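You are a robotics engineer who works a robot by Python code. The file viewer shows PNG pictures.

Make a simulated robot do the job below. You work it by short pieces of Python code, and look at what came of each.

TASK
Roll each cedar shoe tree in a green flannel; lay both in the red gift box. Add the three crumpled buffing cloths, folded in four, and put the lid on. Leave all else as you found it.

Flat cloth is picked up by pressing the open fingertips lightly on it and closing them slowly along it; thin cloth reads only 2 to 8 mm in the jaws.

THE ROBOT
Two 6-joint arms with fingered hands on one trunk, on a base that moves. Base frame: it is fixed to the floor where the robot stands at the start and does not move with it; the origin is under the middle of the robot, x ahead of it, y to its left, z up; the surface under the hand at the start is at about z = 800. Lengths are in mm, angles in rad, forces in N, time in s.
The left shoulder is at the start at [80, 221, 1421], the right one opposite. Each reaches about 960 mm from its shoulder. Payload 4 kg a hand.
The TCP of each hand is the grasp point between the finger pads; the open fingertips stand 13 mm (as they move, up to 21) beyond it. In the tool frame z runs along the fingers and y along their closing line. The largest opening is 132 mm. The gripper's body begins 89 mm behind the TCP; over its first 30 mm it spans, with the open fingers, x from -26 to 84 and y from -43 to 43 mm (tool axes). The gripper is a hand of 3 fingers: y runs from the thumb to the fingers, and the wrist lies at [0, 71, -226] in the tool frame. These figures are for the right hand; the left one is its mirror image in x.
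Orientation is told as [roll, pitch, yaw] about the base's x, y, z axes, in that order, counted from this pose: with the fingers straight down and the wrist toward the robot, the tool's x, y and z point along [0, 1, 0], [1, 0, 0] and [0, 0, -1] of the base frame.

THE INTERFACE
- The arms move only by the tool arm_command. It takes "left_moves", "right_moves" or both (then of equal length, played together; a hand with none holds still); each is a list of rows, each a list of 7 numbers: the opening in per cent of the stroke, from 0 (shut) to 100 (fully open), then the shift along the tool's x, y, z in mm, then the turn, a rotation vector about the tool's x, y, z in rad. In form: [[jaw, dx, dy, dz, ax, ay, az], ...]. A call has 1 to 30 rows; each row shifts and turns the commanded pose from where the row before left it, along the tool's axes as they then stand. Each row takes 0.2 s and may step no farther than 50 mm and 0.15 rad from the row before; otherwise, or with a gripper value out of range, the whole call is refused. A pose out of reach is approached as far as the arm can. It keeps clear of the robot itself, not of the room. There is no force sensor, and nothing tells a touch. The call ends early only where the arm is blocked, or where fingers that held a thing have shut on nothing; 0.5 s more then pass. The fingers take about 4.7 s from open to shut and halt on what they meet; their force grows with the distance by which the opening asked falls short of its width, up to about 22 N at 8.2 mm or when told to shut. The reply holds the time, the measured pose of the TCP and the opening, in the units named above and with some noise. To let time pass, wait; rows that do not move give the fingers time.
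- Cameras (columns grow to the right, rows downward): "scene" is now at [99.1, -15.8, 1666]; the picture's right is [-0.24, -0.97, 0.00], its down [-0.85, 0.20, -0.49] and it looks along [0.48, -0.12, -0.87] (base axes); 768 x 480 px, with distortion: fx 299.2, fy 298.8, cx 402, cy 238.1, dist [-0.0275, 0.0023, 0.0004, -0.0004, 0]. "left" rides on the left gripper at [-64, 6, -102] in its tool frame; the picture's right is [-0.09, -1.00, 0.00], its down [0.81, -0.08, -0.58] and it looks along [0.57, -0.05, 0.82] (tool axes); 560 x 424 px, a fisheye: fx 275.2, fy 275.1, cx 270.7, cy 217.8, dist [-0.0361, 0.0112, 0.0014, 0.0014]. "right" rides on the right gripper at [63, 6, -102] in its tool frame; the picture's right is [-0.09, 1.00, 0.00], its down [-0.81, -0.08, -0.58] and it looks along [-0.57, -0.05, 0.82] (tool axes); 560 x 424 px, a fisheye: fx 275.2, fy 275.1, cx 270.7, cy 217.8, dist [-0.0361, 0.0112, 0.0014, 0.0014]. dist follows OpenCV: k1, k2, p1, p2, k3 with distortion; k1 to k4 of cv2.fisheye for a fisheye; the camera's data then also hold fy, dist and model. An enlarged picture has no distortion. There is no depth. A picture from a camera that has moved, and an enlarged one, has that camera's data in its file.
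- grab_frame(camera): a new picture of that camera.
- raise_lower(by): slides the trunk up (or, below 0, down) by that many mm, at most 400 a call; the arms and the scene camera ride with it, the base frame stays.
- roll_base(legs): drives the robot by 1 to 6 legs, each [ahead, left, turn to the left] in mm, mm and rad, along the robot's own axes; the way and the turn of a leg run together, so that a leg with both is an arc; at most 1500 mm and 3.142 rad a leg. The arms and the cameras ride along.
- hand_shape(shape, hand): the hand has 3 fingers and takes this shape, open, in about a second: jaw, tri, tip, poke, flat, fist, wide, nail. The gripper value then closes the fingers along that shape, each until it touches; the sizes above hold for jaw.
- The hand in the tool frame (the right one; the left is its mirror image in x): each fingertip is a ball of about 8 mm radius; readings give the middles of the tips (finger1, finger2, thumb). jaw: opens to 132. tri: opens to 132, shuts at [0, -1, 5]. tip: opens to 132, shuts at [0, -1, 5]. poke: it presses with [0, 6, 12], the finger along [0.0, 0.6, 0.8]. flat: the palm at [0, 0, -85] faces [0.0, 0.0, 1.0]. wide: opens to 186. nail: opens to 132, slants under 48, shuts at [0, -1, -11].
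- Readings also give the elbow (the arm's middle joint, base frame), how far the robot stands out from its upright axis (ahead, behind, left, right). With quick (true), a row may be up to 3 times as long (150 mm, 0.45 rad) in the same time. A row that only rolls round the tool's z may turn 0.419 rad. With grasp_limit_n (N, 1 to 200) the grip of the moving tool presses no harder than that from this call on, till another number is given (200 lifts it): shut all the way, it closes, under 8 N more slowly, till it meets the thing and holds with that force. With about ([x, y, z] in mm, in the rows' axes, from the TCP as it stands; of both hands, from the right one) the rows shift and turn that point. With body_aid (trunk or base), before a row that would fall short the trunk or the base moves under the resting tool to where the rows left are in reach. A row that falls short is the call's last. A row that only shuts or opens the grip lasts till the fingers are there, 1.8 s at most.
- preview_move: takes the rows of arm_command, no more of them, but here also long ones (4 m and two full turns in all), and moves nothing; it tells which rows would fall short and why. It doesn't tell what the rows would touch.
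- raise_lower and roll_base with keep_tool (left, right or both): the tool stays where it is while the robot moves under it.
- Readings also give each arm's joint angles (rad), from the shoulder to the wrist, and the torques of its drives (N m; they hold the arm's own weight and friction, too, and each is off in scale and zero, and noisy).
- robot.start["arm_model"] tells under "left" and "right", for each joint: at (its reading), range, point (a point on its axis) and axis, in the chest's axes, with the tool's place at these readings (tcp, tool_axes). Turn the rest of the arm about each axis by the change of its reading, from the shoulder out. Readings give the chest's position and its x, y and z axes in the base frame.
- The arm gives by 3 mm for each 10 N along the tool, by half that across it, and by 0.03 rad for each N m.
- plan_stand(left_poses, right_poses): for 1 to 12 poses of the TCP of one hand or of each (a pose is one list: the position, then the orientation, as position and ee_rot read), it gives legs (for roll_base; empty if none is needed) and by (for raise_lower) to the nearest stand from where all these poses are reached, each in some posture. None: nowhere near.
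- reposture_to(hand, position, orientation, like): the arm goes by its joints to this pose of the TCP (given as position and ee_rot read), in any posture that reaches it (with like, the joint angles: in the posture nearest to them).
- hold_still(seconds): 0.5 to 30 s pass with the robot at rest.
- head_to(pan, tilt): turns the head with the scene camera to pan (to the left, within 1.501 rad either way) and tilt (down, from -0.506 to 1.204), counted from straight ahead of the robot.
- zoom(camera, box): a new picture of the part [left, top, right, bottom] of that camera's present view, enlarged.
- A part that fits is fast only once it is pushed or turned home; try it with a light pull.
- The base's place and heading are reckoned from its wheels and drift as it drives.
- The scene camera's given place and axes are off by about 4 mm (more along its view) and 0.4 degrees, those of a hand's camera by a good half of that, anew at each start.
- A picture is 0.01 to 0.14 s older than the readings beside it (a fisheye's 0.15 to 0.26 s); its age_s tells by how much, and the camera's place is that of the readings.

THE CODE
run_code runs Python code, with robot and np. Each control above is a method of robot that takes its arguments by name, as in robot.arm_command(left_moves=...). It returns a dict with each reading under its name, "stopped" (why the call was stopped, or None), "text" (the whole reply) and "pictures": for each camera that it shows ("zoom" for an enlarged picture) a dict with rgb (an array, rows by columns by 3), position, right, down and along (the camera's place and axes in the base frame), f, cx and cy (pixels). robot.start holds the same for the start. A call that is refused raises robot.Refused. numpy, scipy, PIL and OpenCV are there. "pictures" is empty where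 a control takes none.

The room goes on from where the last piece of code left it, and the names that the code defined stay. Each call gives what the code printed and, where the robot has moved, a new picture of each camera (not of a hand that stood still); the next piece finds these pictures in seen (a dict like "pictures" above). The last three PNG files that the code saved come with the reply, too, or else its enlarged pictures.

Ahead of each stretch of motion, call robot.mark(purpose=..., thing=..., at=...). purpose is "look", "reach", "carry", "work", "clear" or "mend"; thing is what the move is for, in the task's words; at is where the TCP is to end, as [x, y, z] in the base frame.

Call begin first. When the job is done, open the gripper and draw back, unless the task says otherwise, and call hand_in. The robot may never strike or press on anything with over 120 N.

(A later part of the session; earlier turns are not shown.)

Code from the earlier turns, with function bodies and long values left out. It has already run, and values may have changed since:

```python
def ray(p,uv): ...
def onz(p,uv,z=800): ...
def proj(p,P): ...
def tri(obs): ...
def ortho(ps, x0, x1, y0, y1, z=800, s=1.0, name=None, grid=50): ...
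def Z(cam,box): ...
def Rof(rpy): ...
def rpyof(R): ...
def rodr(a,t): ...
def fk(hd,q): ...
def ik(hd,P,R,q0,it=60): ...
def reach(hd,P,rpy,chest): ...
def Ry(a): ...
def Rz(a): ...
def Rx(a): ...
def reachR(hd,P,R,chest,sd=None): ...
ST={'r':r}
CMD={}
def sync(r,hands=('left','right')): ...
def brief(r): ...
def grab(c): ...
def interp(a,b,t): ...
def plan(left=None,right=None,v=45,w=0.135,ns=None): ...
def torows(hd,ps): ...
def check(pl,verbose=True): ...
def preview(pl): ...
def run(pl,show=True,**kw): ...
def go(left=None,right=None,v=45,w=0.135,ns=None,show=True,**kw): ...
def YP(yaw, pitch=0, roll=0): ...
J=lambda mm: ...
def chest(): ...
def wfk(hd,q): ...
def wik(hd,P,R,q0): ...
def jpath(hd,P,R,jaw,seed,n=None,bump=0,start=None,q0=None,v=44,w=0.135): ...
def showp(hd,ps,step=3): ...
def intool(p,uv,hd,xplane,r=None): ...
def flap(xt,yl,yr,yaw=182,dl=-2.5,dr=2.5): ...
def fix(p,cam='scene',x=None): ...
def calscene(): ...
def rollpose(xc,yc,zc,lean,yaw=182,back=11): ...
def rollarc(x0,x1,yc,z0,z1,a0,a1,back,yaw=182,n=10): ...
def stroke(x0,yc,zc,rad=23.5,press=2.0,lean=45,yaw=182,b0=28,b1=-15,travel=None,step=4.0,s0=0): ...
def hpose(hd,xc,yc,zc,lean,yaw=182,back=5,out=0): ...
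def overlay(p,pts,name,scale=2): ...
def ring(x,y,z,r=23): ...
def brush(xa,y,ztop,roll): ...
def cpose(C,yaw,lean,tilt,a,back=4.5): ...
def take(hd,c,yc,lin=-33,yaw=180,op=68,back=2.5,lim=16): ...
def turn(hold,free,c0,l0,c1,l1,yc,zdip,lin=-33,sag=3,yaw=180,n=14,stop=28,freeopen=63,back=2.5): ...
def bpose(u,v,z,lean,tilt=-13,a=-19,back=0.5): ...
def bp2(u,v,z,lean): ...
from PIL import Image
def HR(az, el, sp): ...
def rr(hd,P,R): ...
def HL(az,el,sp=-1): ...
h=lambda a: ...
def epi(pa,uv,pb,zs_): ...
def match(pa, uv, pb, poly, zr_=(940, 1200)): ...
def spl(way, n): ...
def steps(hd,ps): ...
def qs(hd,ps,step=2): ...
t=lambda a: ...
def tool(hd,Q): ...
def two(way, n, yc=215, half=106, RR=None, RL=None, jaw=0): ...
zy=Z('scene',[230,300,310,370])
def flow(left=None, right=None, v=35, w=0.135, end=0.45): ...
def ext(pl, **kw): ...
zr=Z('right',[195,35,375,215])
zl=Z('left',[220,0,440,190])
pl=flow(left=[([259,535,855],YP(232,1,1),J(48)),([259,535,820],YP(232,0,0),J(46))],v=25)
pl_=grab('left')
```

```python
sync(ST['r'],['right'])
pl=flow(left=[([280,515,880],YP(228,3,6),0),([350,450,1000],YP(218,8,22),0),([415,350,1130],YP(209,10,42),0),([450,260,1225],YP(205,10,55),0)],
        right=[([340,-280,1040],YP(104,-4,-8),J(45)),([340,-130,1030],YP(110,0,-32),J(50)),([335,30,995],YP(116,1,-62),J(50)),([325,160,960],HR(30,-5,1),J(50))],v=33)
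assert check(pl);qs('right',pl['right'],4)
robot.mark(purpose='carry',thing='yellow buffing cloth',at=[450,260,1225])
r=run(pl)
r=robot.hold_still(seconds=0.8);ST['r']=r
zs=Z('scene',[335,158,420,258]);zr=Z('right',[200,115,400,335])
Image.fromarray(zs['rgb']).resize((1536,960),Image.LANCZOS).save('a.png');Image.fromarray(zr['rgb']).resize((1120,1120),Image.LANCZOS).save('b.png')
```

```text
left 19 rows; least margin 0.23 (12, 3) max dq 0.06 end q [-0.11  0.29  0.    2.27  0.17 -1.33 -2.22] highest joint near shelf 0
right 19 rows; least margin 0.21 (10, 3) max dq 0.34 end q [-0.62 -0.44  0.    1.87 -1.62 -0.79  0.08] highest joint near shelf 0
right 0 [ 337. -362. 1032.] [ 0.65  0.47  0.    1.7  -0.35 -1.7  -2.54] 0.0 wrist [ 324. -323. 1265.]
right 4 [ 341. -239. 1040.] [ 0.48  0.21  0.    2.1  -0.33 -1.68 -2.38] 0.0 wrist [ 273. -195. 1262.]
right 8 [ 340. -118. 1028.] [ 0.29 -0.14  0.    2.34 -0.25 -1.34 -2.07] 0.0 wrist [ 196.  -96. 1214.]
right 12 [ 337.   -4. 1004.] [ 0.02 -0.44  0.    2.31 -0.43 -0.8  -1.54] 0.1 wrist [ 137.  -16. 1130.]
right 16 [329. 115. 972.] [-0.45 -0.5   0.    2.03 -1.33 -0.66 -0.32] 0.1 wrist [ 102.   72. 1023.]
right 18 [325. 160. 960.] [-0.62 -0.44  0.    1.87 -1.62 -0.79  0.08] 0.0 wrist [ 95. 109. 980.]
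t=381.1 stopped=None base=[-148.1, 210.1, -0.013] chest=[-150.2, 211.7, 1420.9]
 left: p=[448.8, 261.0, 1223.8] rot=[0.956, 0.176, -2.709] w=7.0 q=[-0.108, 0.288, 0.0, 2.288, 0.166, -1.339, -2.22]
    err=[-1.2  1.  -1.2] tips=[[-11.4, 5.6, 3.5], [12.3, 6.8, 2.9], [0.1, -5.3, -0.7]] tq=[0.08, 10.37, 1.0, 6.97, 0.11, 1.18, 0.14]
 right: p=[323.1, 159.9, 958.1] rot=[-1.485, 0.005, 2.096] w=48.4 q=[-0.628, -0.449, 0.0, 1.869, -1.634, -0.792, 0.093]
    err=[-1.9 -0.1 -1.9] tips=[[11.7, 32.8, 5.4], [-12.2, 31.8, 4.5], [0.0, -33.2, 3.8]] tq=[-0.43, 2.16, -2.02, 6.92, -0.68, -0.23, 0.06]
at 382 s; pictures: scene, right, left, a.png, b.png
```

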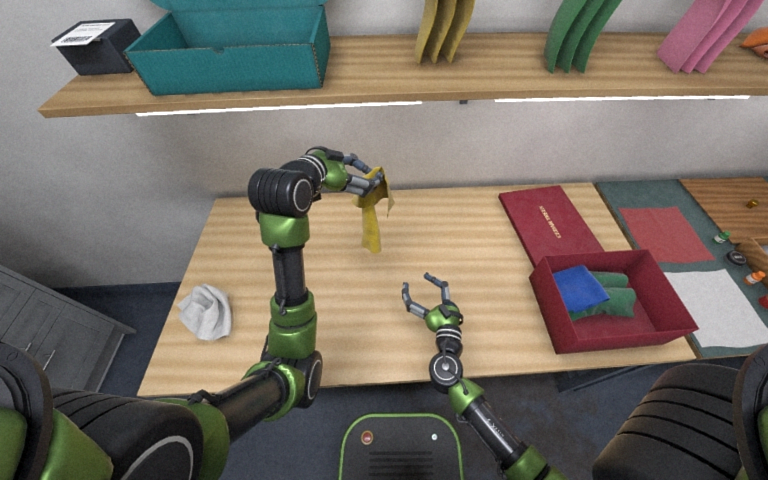

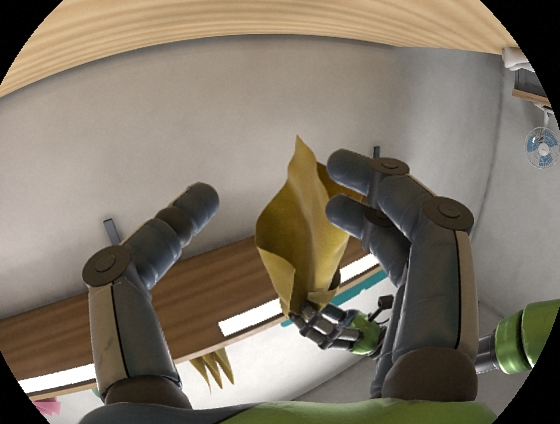

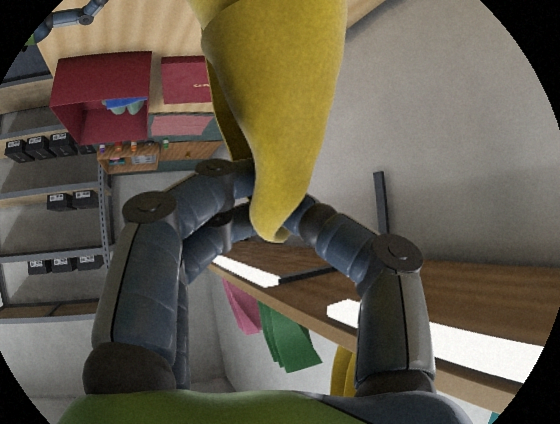

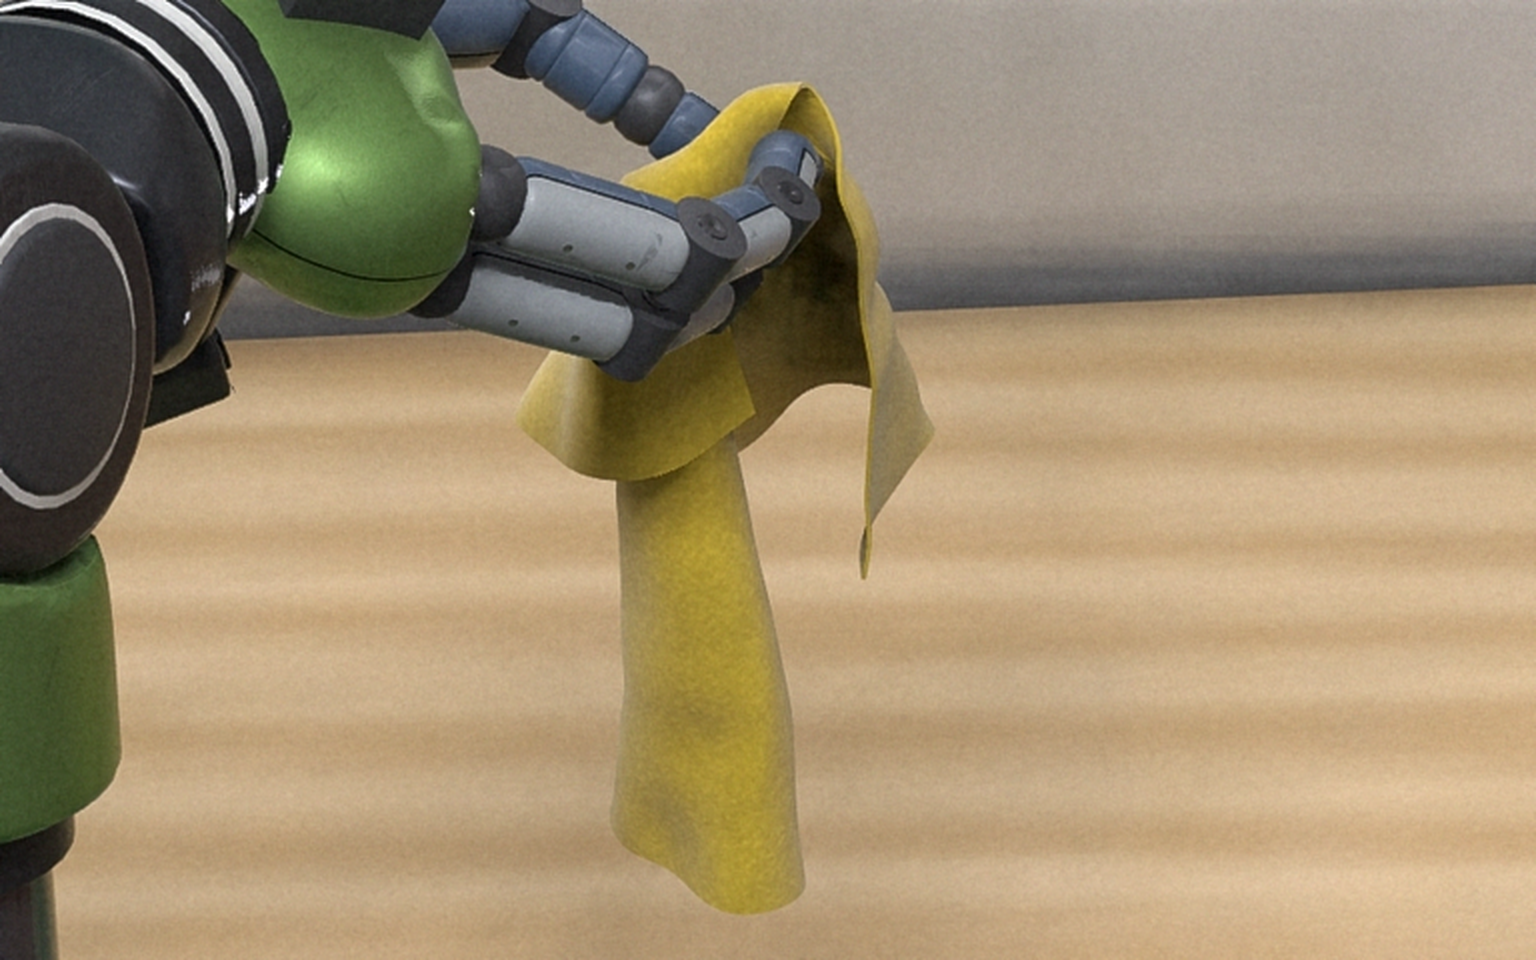

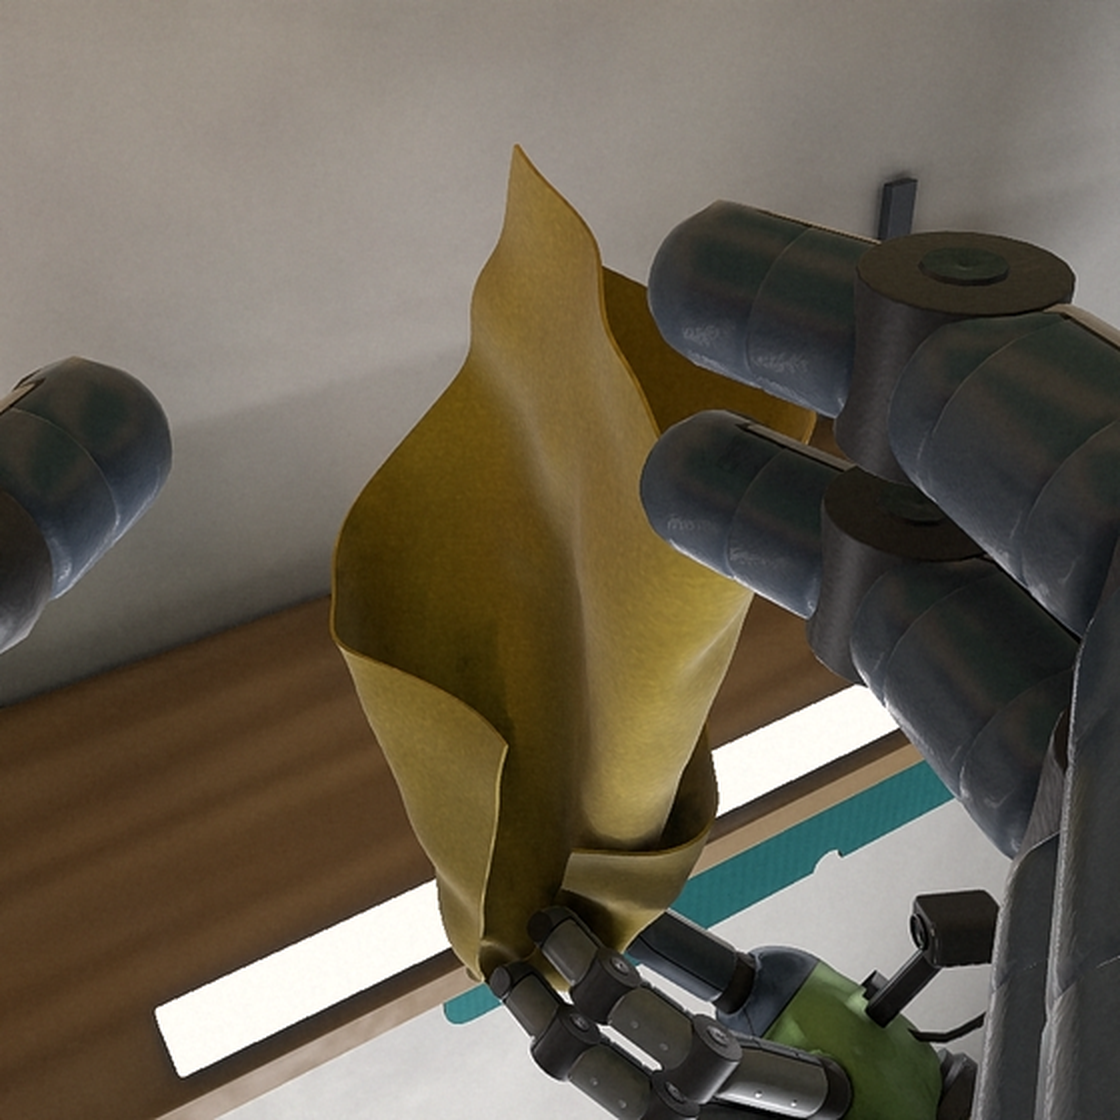

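```python
zsf=fix(zs)
A,e=tri([(zsf,h((864,578))),(zr,h((508,745)))]);print('Y2',A,e)
print('Y1',tri([(zsf,h((755,413))),(zr,h((570,850)))]))
print('bend',tri([(zsf,h((933,432))),(zr,h((340,645)))]))
ea=np.array([(508,745),(502,800),(492,860),(484,915),(482,965)])/2
eb=np.array([(508,745),(480,715),(440,690),(390,668),(342,648)])/2
for s in ((869,520),(871,450),(871,380),(862,290)): print('a',match(zsf,h(s),zr,ea,(1050,1240)))
for s in ((880,508),(905,472)): print('b',match(zsf,h(s),zr,eb,(1030,1200)))
for z in (960,980,1000): print('low',onz(zr,h((517,145)),z),proj(zsf,np.array([onz(zr,h((517,145)),z)]))*2)
```

```text
Y2 [ 424.74  234.69 1106.29] [0.4, 0.4]
Y1 (array([ 431.23,  258.53, 1162.06]), [0.2, 0.2])
bend (array([ 480.77,  216.62, 1100.22]), [0.1, 0.1])
a (array([ 425.69,  232.24, 1128.19]), np.float64(0.4))
a (array([ 429.76,  231.01, 1149.75]), np.float64(0.4))
a (array([ 433.86,  230.32, 1170.21]), np.float64(0.2))
a (array([ 439.59,  231.62, 1194.69]), np.float64(0.3))
b (array([ 451.31,  230.51, 1103.23]), np.float64(0.3))
b (array([ 465.01,  223.99, 1101.92]), np.float64(0.3))
low [428.36 247.18 960.  ] [[839.54 881.49]]
low [499.27 295.17 980.  ] [[684.55 655.74]]
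low [ 570.17  343.15 1000.  ] [[537.99 442.25]]
at 382 s; pictures: none, as the robot has not moved
```

```python
sync(ST['r'],['right'])
Gp=np.array([442,231,1119.5]);Rg=HR(10,-12,1);d=Rg[:,2];G=Gp-4*d-2*Rg[:,1];pre=G-50*d+np.array([0,6,0])
pl=flow(right=[([350,200,1060],HR(20,-9,1),J(34)),(pre,Rg,J(22))],v=33)
ext(pl,right=[(pre+(G-pre)*s,None,None) for s in (0.25,0.5,0.75,0.92,1)])
assert check(pl);qs('right',pl['right'],4);preview(pl)
robot.mark(purpose='reach',thing='yellow buffing cloth',at=G.tolist())
run(pl)
zs=Z('scene',[345,165,425,255]);zr=Z('right',[170,100,390,320])
Image.fromarray(zs['rgb']).resize((1152,720),Image.LANCZOS).save('a.png');Image.fromarray(zr['rgb']).resize((840,840),Image.LANCZOS).save('b.png')
```

```text
right 13 rows; least margin 0.47 (5, 3) max dq 0.12 end q [-0.77  0.08  0.    1.95 -1.3  -1.4  -0.64] highest joint near shelf 0
right 0 [326. 166. 973.] [-0.66 -0.43  0.    1.91 -1.56 -0.85 -0.  ] 0.0 wrist [ 95. 120. 994.]
right 4 [ 356.  205. 1073.] [-0.83 -0.23  0.    2.1  -1.33 -1.26 -0.46] 0.0 wrist [ 122.  202. 1111.]
right 8 [ 402.  226. 1128.] [-0.83  0.02  0.    2.04 -1.33 -1.46 -0.66] 0.2 wrist [ 173.  258. 1175.]
right 12 [ 438.  228. 1120.] [-0.77  0.08  0.    1.95 -1.3  -1.4  -0.64] 0.0 wrist [ 209.  260. 1167.]
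every row is in reach
right fingertips at the last pose, as now bent (base frame): [[435.0, 261.0, 1108.0], [440.0, 261.0, 1132.0], [448.0, 197.0, 1120.0]]
t=388.0 stopped=None base=[-148.1, 210.1, -0.013] chest=[-149.4, 212.5, 1420.9]
 left: p=[448.9, 261.7, 1223.7] rot=[0.958, 0.174, -2.709] w=7.0 q=[-0.108, 0.286, 0.0, 2.29, 0.166, -1.339, -2.22]
    err=[-1.1  1.7 -1.3] tips=[[-11.4, 5.6, 3.5], [12.3, 6.8, 2.9], [0.1, -5.3, -0.7]] tq=[0.14, 10.76, 0.89, 6.83, 0.11, 1.19, 0.16]
 right: p=[438.5, 228.6, 1121.2] rot=[-1.363, -0.003, 1.749] w=21.8 q=[-0.771, 0.073, 0.0, 1.962, -1.299, -1.398, -0.641]
    err=[0.01 0.25 0.87] tips=[[12.3, 18.4, 5.2], [-11.4, 19.1, 5.2], [-0.5, -20.0, 4.3]] tq=[0.65, 13.23, -2.49, 7.17, -0.73, 0.48, -0.06]
at 388 s; pictures: scene, right, a.png, b.png
```

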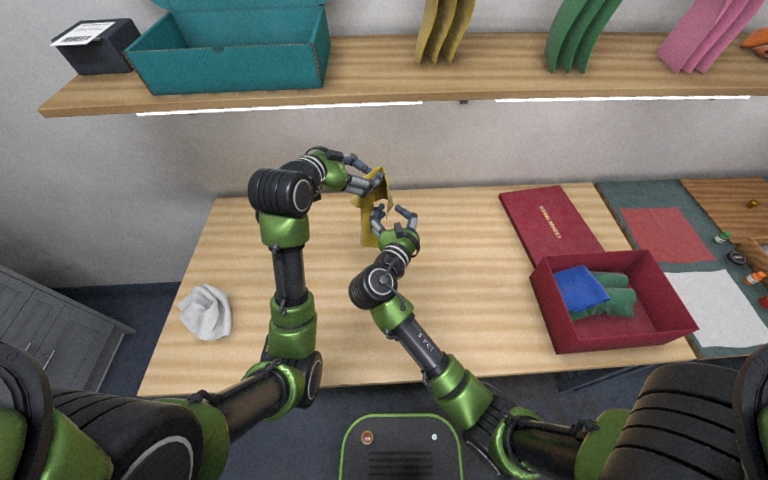

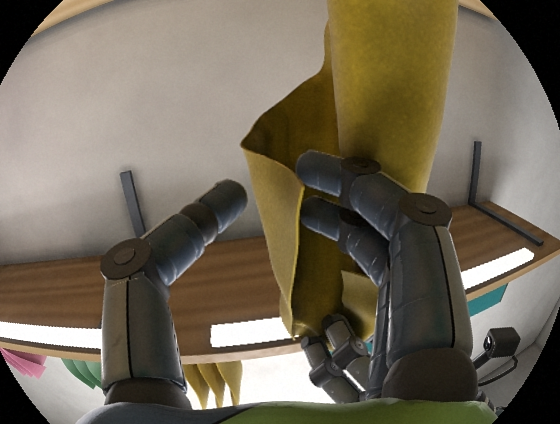

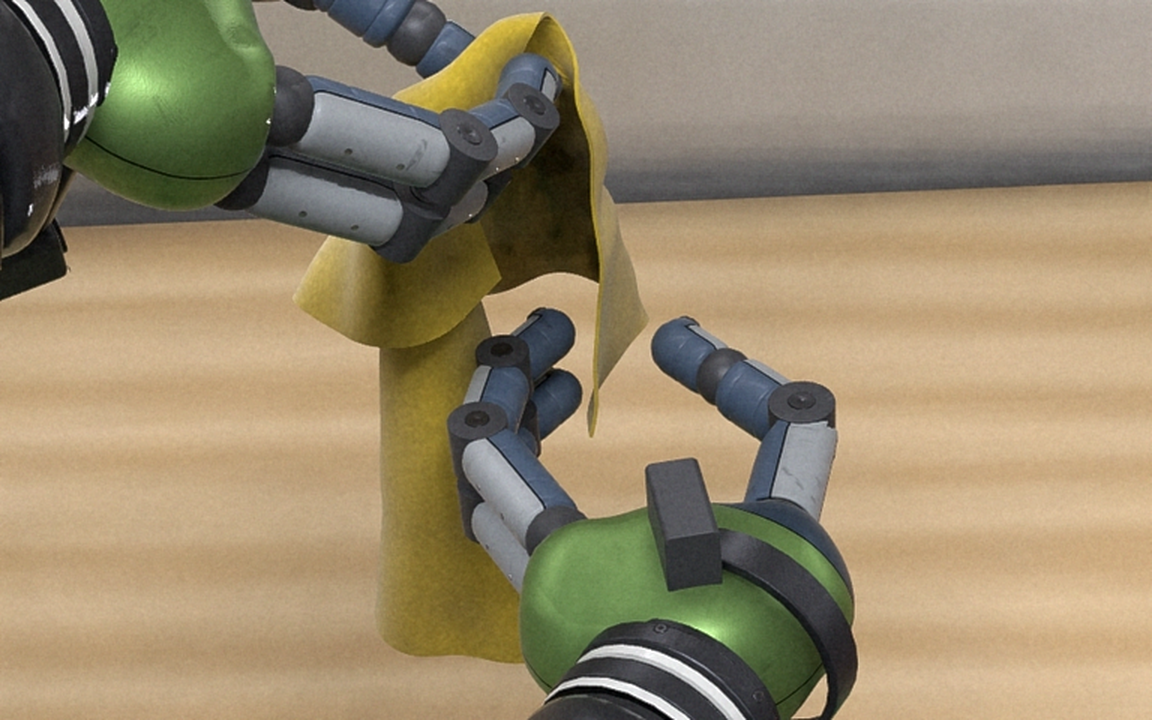

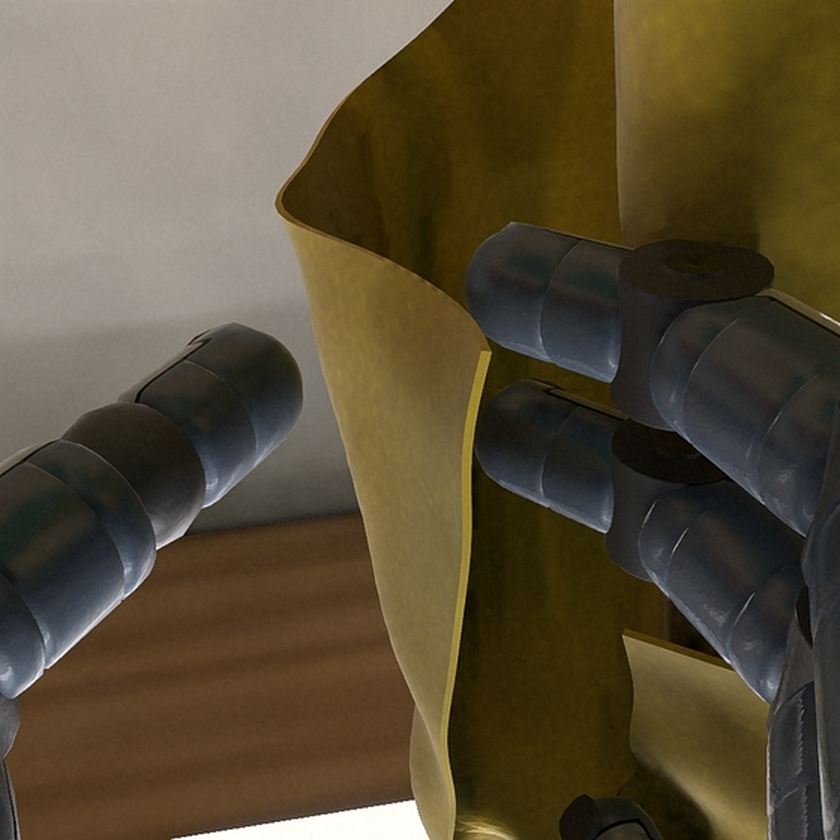

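```python
zsf=fix(zs);A,e=tri([(zsf,t((593,436))),(zr,t((487,350)))]);print(A,e,tool('right',A))
go(right=[(CMD['right'][0]+Rg@np.array([-3,3,1.]),None,J(17)),(None,None,J(12)),(None,None,0)],grasp_limit_n=16)
zs=Z('scene',[345,165,425,255]);zr=Z('right',[170,100,390,320])
Image.fromarray(zs['rgb']).save('a.png');Image.fromarray(zr['rgb']).resize((840,840),Image.LANCZOS).save('b.png')
```

```text
[ 418.25  236.96 1109.36] [1.5, 1.5] [ 15.4  11.8 -15.6]
t=391.8 stopped=None base=[-148.1, 210.1, -0.013] chest=[-149.4, 212.5, 1420.9]
 left: p=[448.8, 261.7, 1223.8] rot=[0.958, 0.174, -2.709] w=7.0 q=[-0.108, 0.286, 0.0, 2.29, 0.166, -1.339, -2.22]
    err=[-1.2  1.7 -1.2] tips=[[-11.4, 5.6, 3.5], [12.3, 6.8, 2.9], [0.1, -5.3, -0.7]] tq=[0.06, 10.64, 0.9, 6.87, 0.11, 1.19, 0.15]
 right: p=[439.0, 231.6, 1123.9] rot=[-1.363, -0.003, 1.749] w=0.0 q=[-0.777, 0.082, 0.0, 1.96, -1.3, -1.405, -0.646]
    err=[-0.55  0.02  0.84] tips=[[11.4, 3.1, 6.1], [-11.5, 5.4, 6.4], [-0.6, -5.3, 5.2]] tq=[0.01, 12.84, -2.05, 6.41, -0.84, 0.54, 0.03]
at 392 s; pictures: scene, right, a.png, b.png
```

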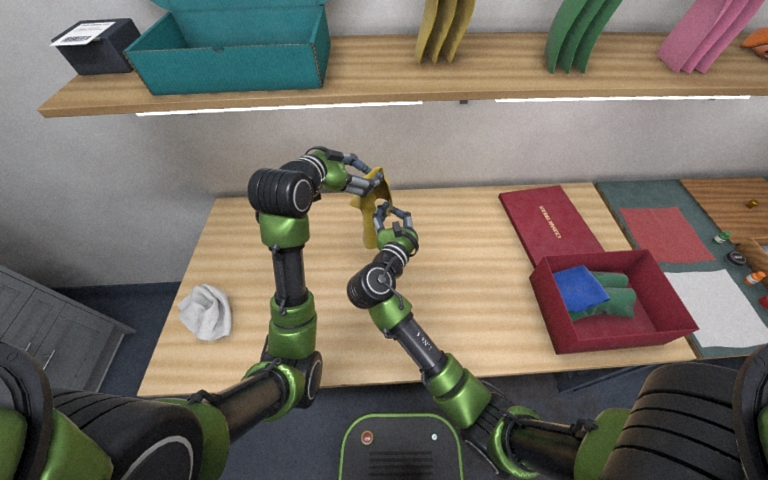

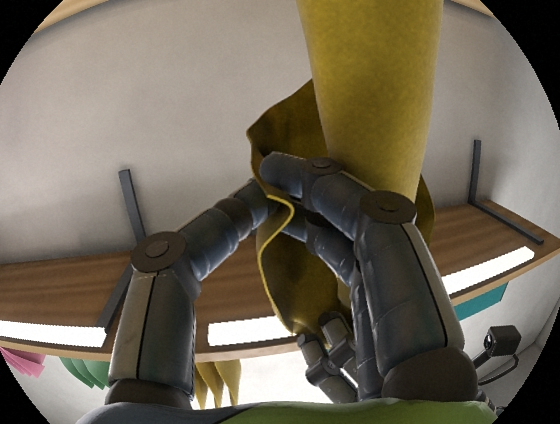

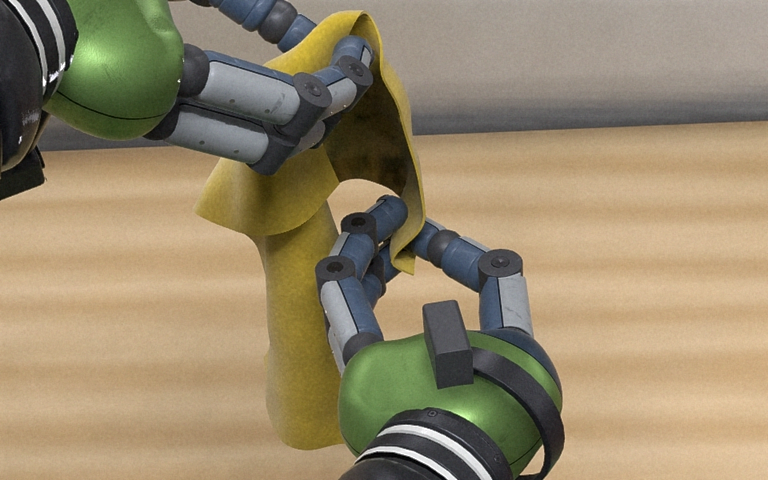

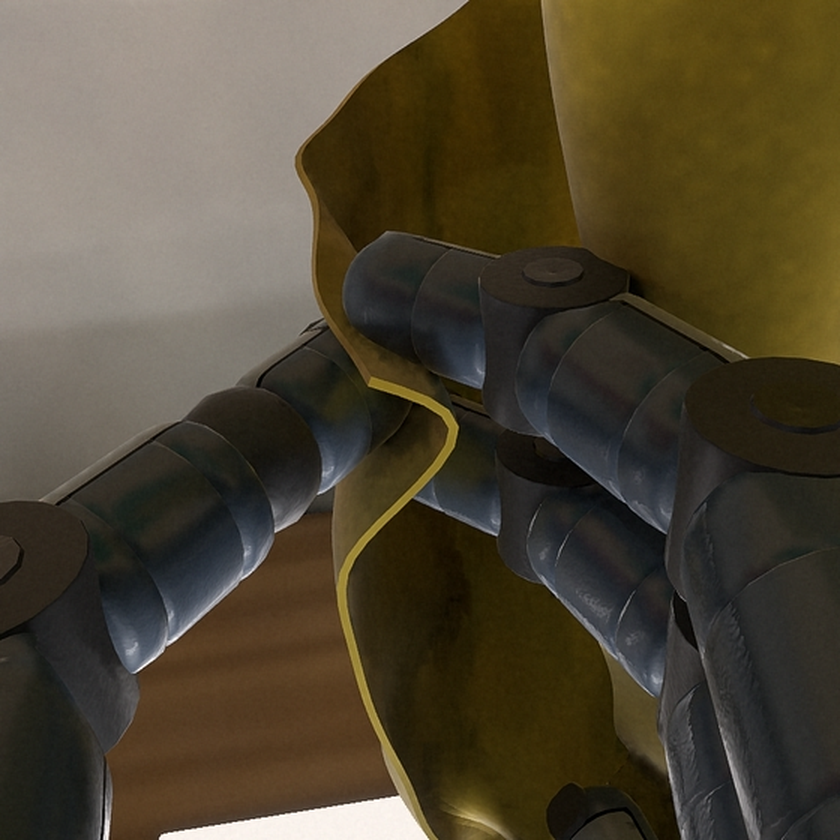

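```python
pl=flow(right=[([443,205,1138],YP(120,6,-64),0),([447,198,1155],YP(140,14,-50),0),([450,208,1168],YP(155,20,-38),0)],
        left=[([449,285,1190],YP(207,10,56),0),([449,295,1145],YP(211,9,58),0),([448,282,1103],YP(215,8,60),0)],v=25)
print([round(np.linalg.norm(a[0]-b[0])) for a,b in zip(pl['right'],pl['left'])]);assert check(pl)
robot.mark(purpose='work',thing='yellow buffing cloth',at=[450,208,1168])
run(pl)
zs=Z('scene',[340,160,450,270]);zr=Z('right',[170,100,390,320])
Image.fromarray(zs['rgb']).save('a.png');Image.fromarray(zr['rgb']).resize((840,840),Image.LANCZOS).save('b.png')
```

```text
[100, 96, 96, 96, 97, 97, 97, 97, 99]
left 9 rows; least margin 0.29 (0, 3) max dq 0.07 end q [-0.11 -0.01  0.    2.17  0.05 -0.89 -2.07] highest joint near shelf 0
right 9 rows; least margin 0.34 (5, 3) max dq 0.22 end q [-0.4   0.26  0.    2.2  -0.29 -1.27 -2.28] highest joint near shelf 0
t=394.2 stopped=None base=[-148.1, 210.1, -0.013] chest=[-149.4, 212.3, 1420.9]
 left: p=[447.1, 283.5, 1102.6] rot=[1.045, 0.14, -2.534] w=7.0 q=[-0.103, -0.019, 0.0, 2.185, 0.058, -0.888, -2.08]
    err=[-0.9  1.5 -0.4] tips=[[-11.4, 5.6, 3.5], [12.3, 6.8, 2.9], [0.1, -5.3, -0.7]] tq=[0.21, 6.68, 0.89, 8.59, -0.08, 1.06, 0.08]
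 right: p=[449.9, 208.1, 1168.4] rot=[-0.663, 0.347, 2.705] w=0.0 q=[-0.405, 0.264, 0.0, 2.206, -0.298, -1.281, -2.279]
    err=[-0.1  0.1  0.4] tips=[[12.4, 2.0, 5.2], [-11.5, 5.4, 6.4], [-0.6, -5.3, 5.2]] tq=[0.33, 15.48, -2.24, 6.29, -0.14, 0.97, -0.02]
at 394 s; pictures: scene, right, left, a.png, b.png
```

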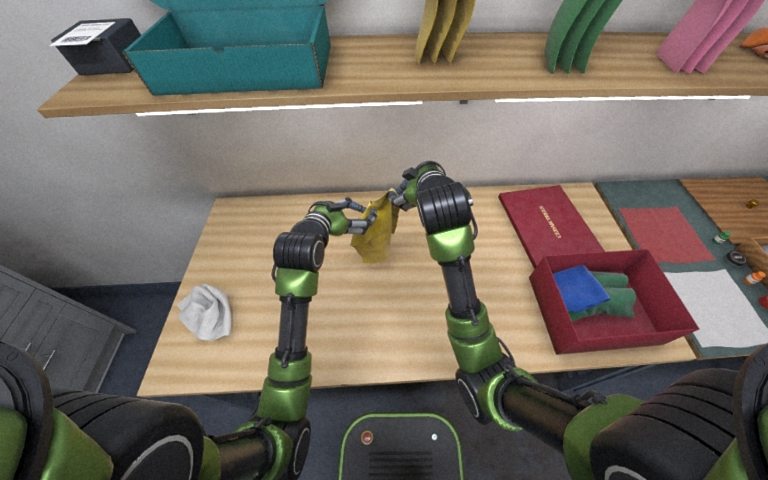

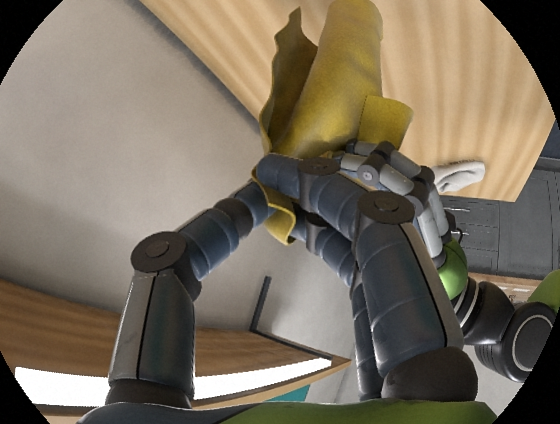

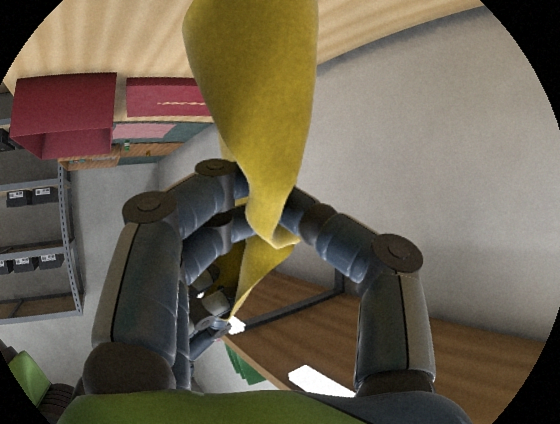

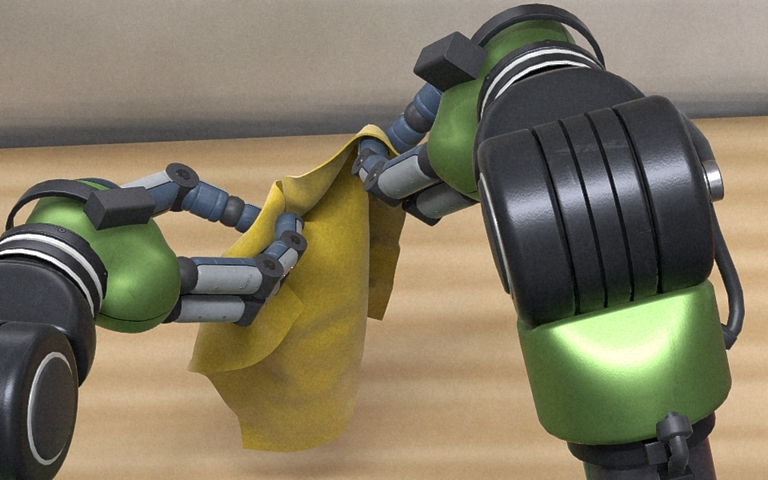

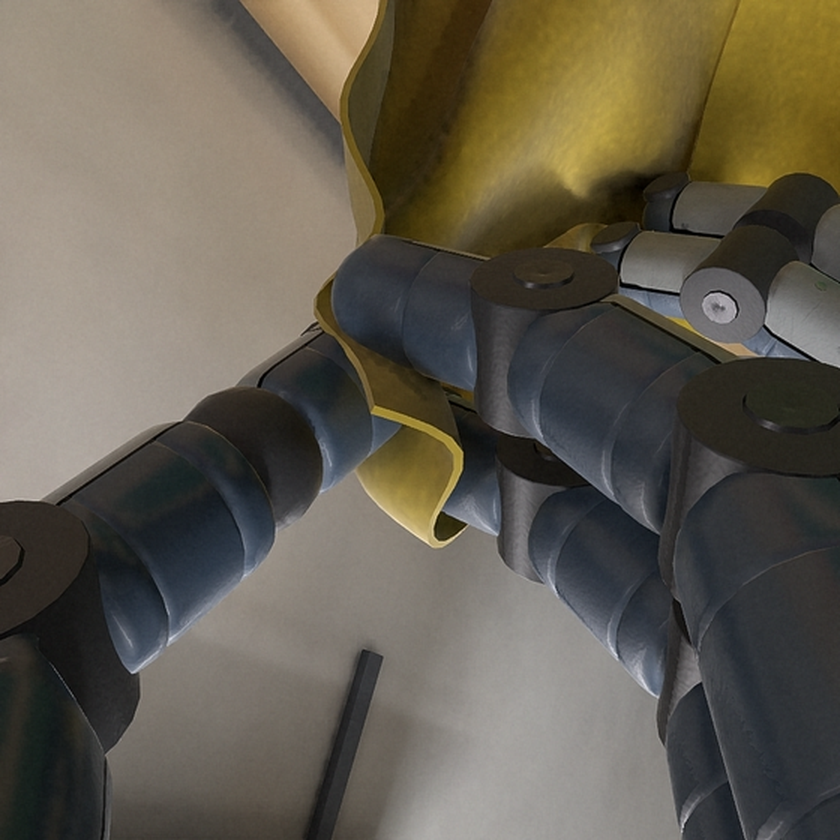

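```python
robot.mark(purpose='clear',thing='yellow buffing cloth',at=[365,335,975])
go(left=[([448,272,1095],None,0),(None,None,J(22))],show=False)
pl=flow(left=[([425,315,1085],YP(218,6,62),J(30)),([390,340,1030],YP(222,3,66),J(36)),([365,335,975],HR(-46,-21,-1),J(36))],v=28)
assert check(pl);run(pl);r=robot.hold_still(seconds=0.6);ST['r']=r
zs=Z('scene',[345,175,440,280]);zl=Z('left',[140,20,420,380])
Image.fromarray(zs['rgb']).resize((1536,960),Image.LANCZOS).save('a.png');Image.fromarray(zl['rgb']).resize((1120,1120),Image.LANCZOS).save('b.png')
```

```text
left 8 rows; least margin 0.35 (2, 3) max dq 0.09 end q [ 0.03 -0.38  0.    2.06  0.23 -0.39 -2.06] highest joint near shelf 0
t=398.0 stopped=None base=[-148.1, 210.1, -0.013] chest=[-150.3, 212.4, 1420.9]
 left: p=[364.7, 336.9, 974.2] rot=[1.204, 0.003, -2.377] w=34.3 q=[0.042, -0.391, 0.0, 2.059, 0.271, -0.387, -2.096]
    err=[-0.3  1.9 -0.8] tips=[[-11.9, 26.8, 4.7], [12.5, 25.0, 5.5], [0.5, -26.9, 4.4]] tq=[-0.25, 1.57, 0.97, 9.49, 0.1, 1.2, 0.22]
 right: p=[449.8, 208.1, 1168.9] rot=[-0.665, 0.347, 2.704] w=0.0 q=[-0.405, 0.264, 0.0, 2.204, -0.298, -1.279, -2.278]
    err=[-0.2  0.1  0.9] tips=[[12.4, 2.0, 5.2], [-11.5, 5.4, 6.4], [-0.6, -5.3, 5.2]] tq=[-0.02, 15.3, -2.61, 5.24, -0.19, 0.92, -0.07]
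at 399 s; pictures: scene, left, a.png, b.png
```

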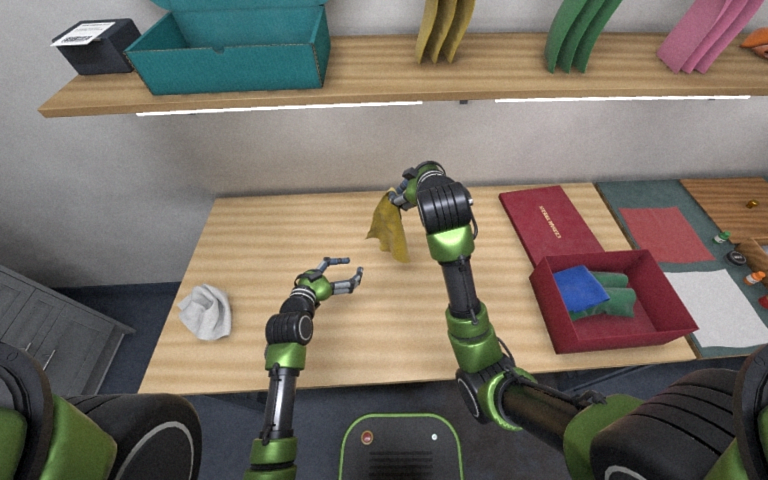

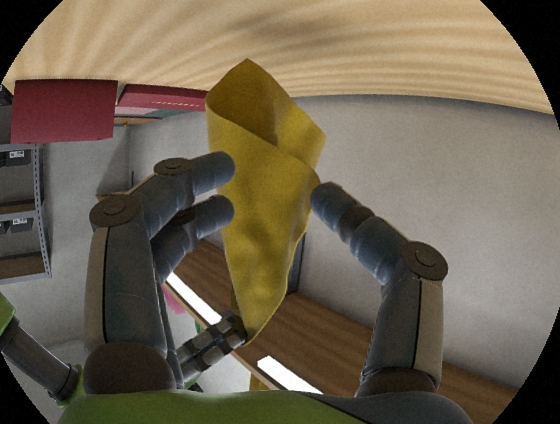

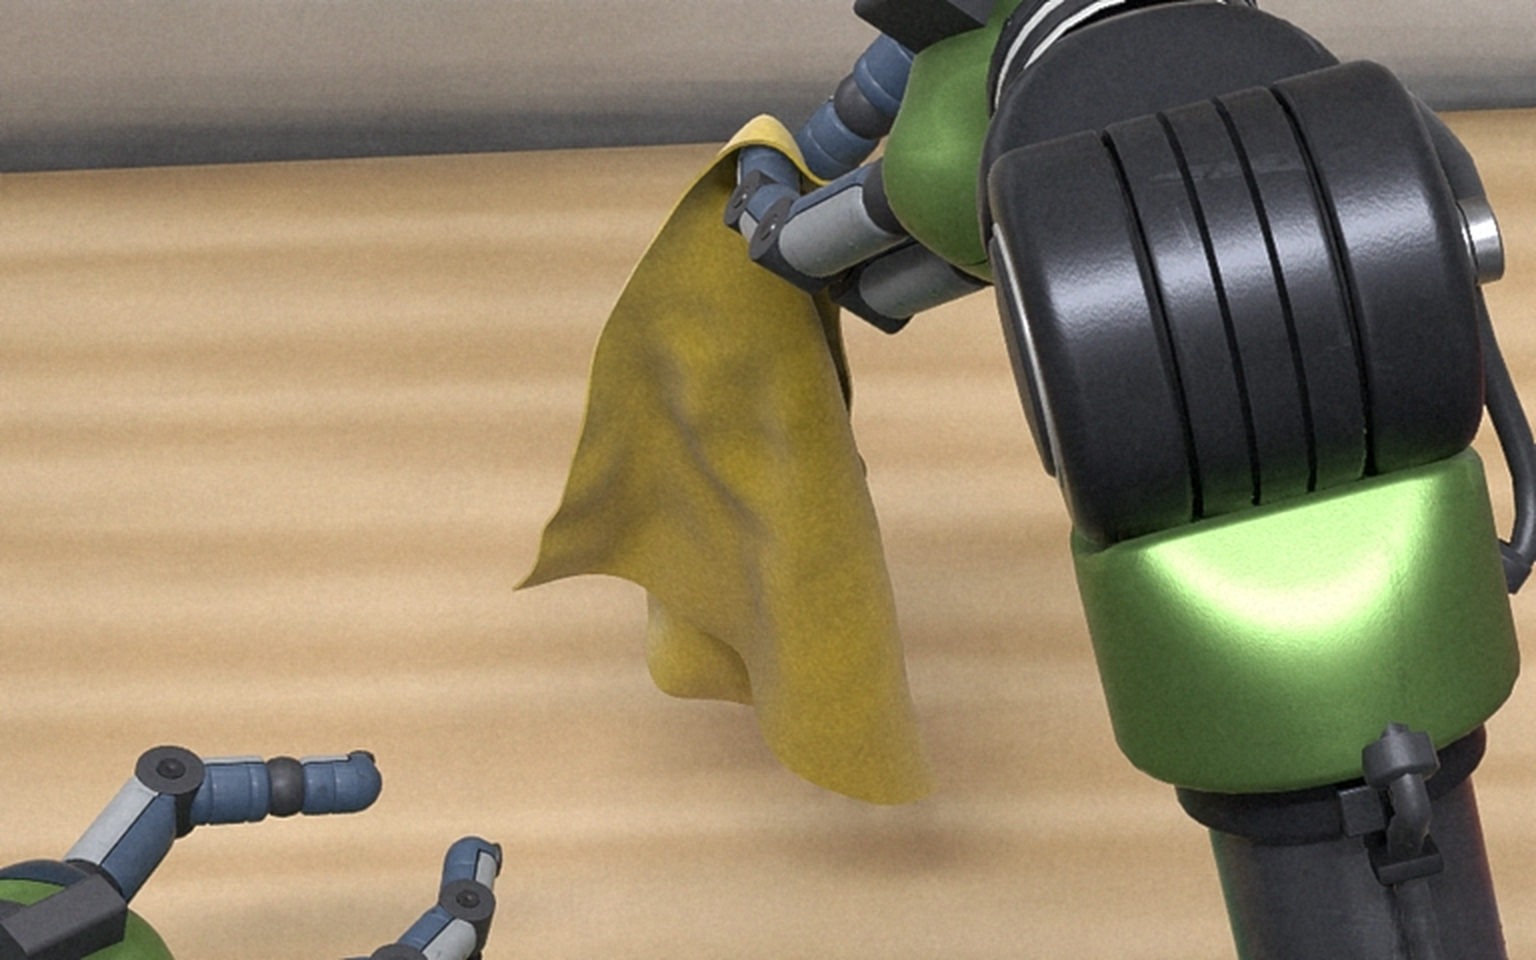

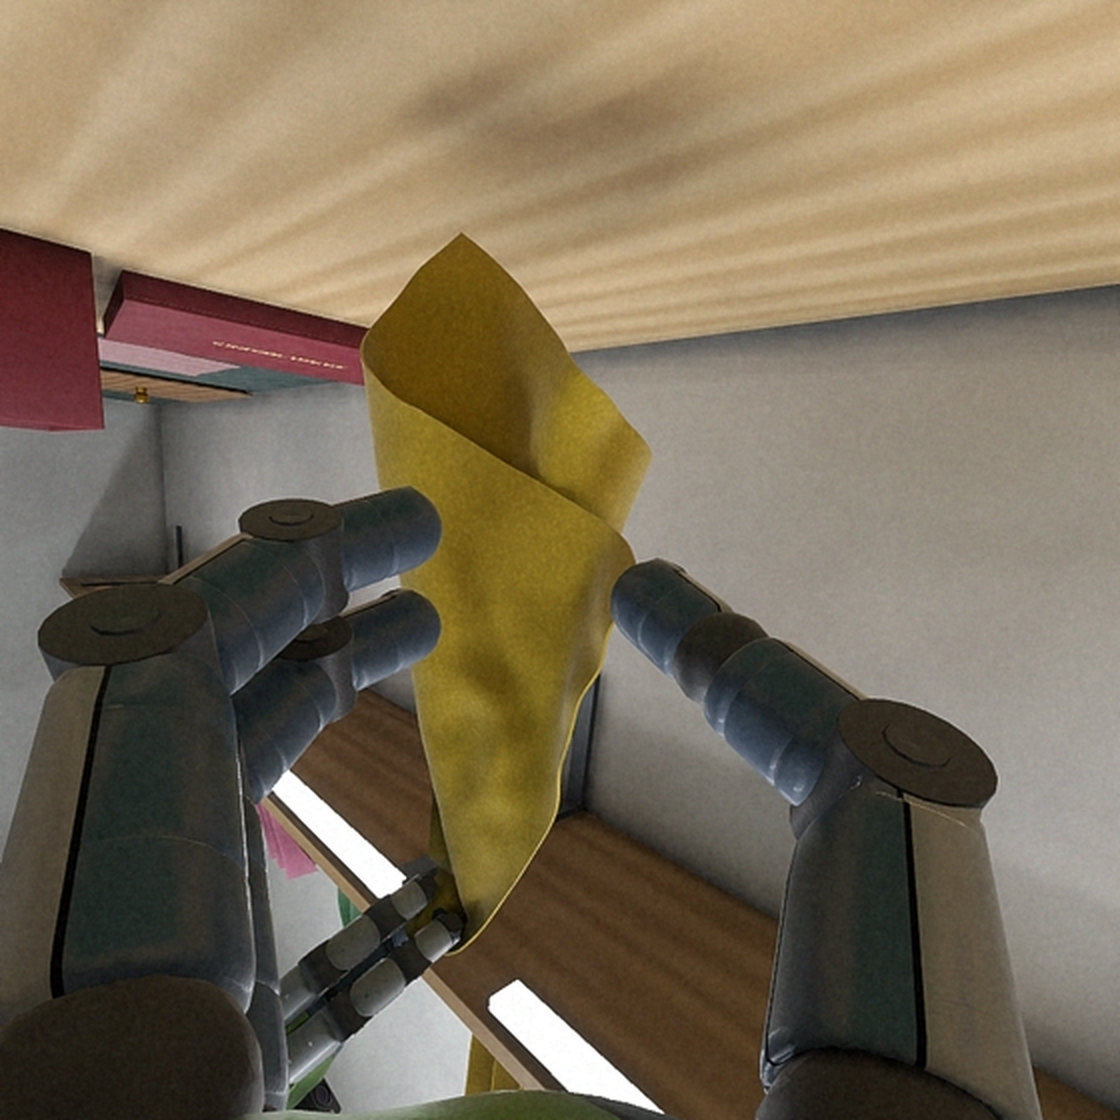

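```python
zs=Z('scene',[355,205,405,255]);zl=Z('left',[250,130,370,280])
Image.fromarray(zs['rgb']).resize((1536,960),Image.LANCZOS).save('a.png');Image.fromarray(zl['rgb']).resize((1120,1120),Image.LANCZOS).save('b.png')
```

```text
at 400 s; pictures: a.png, b.png
```

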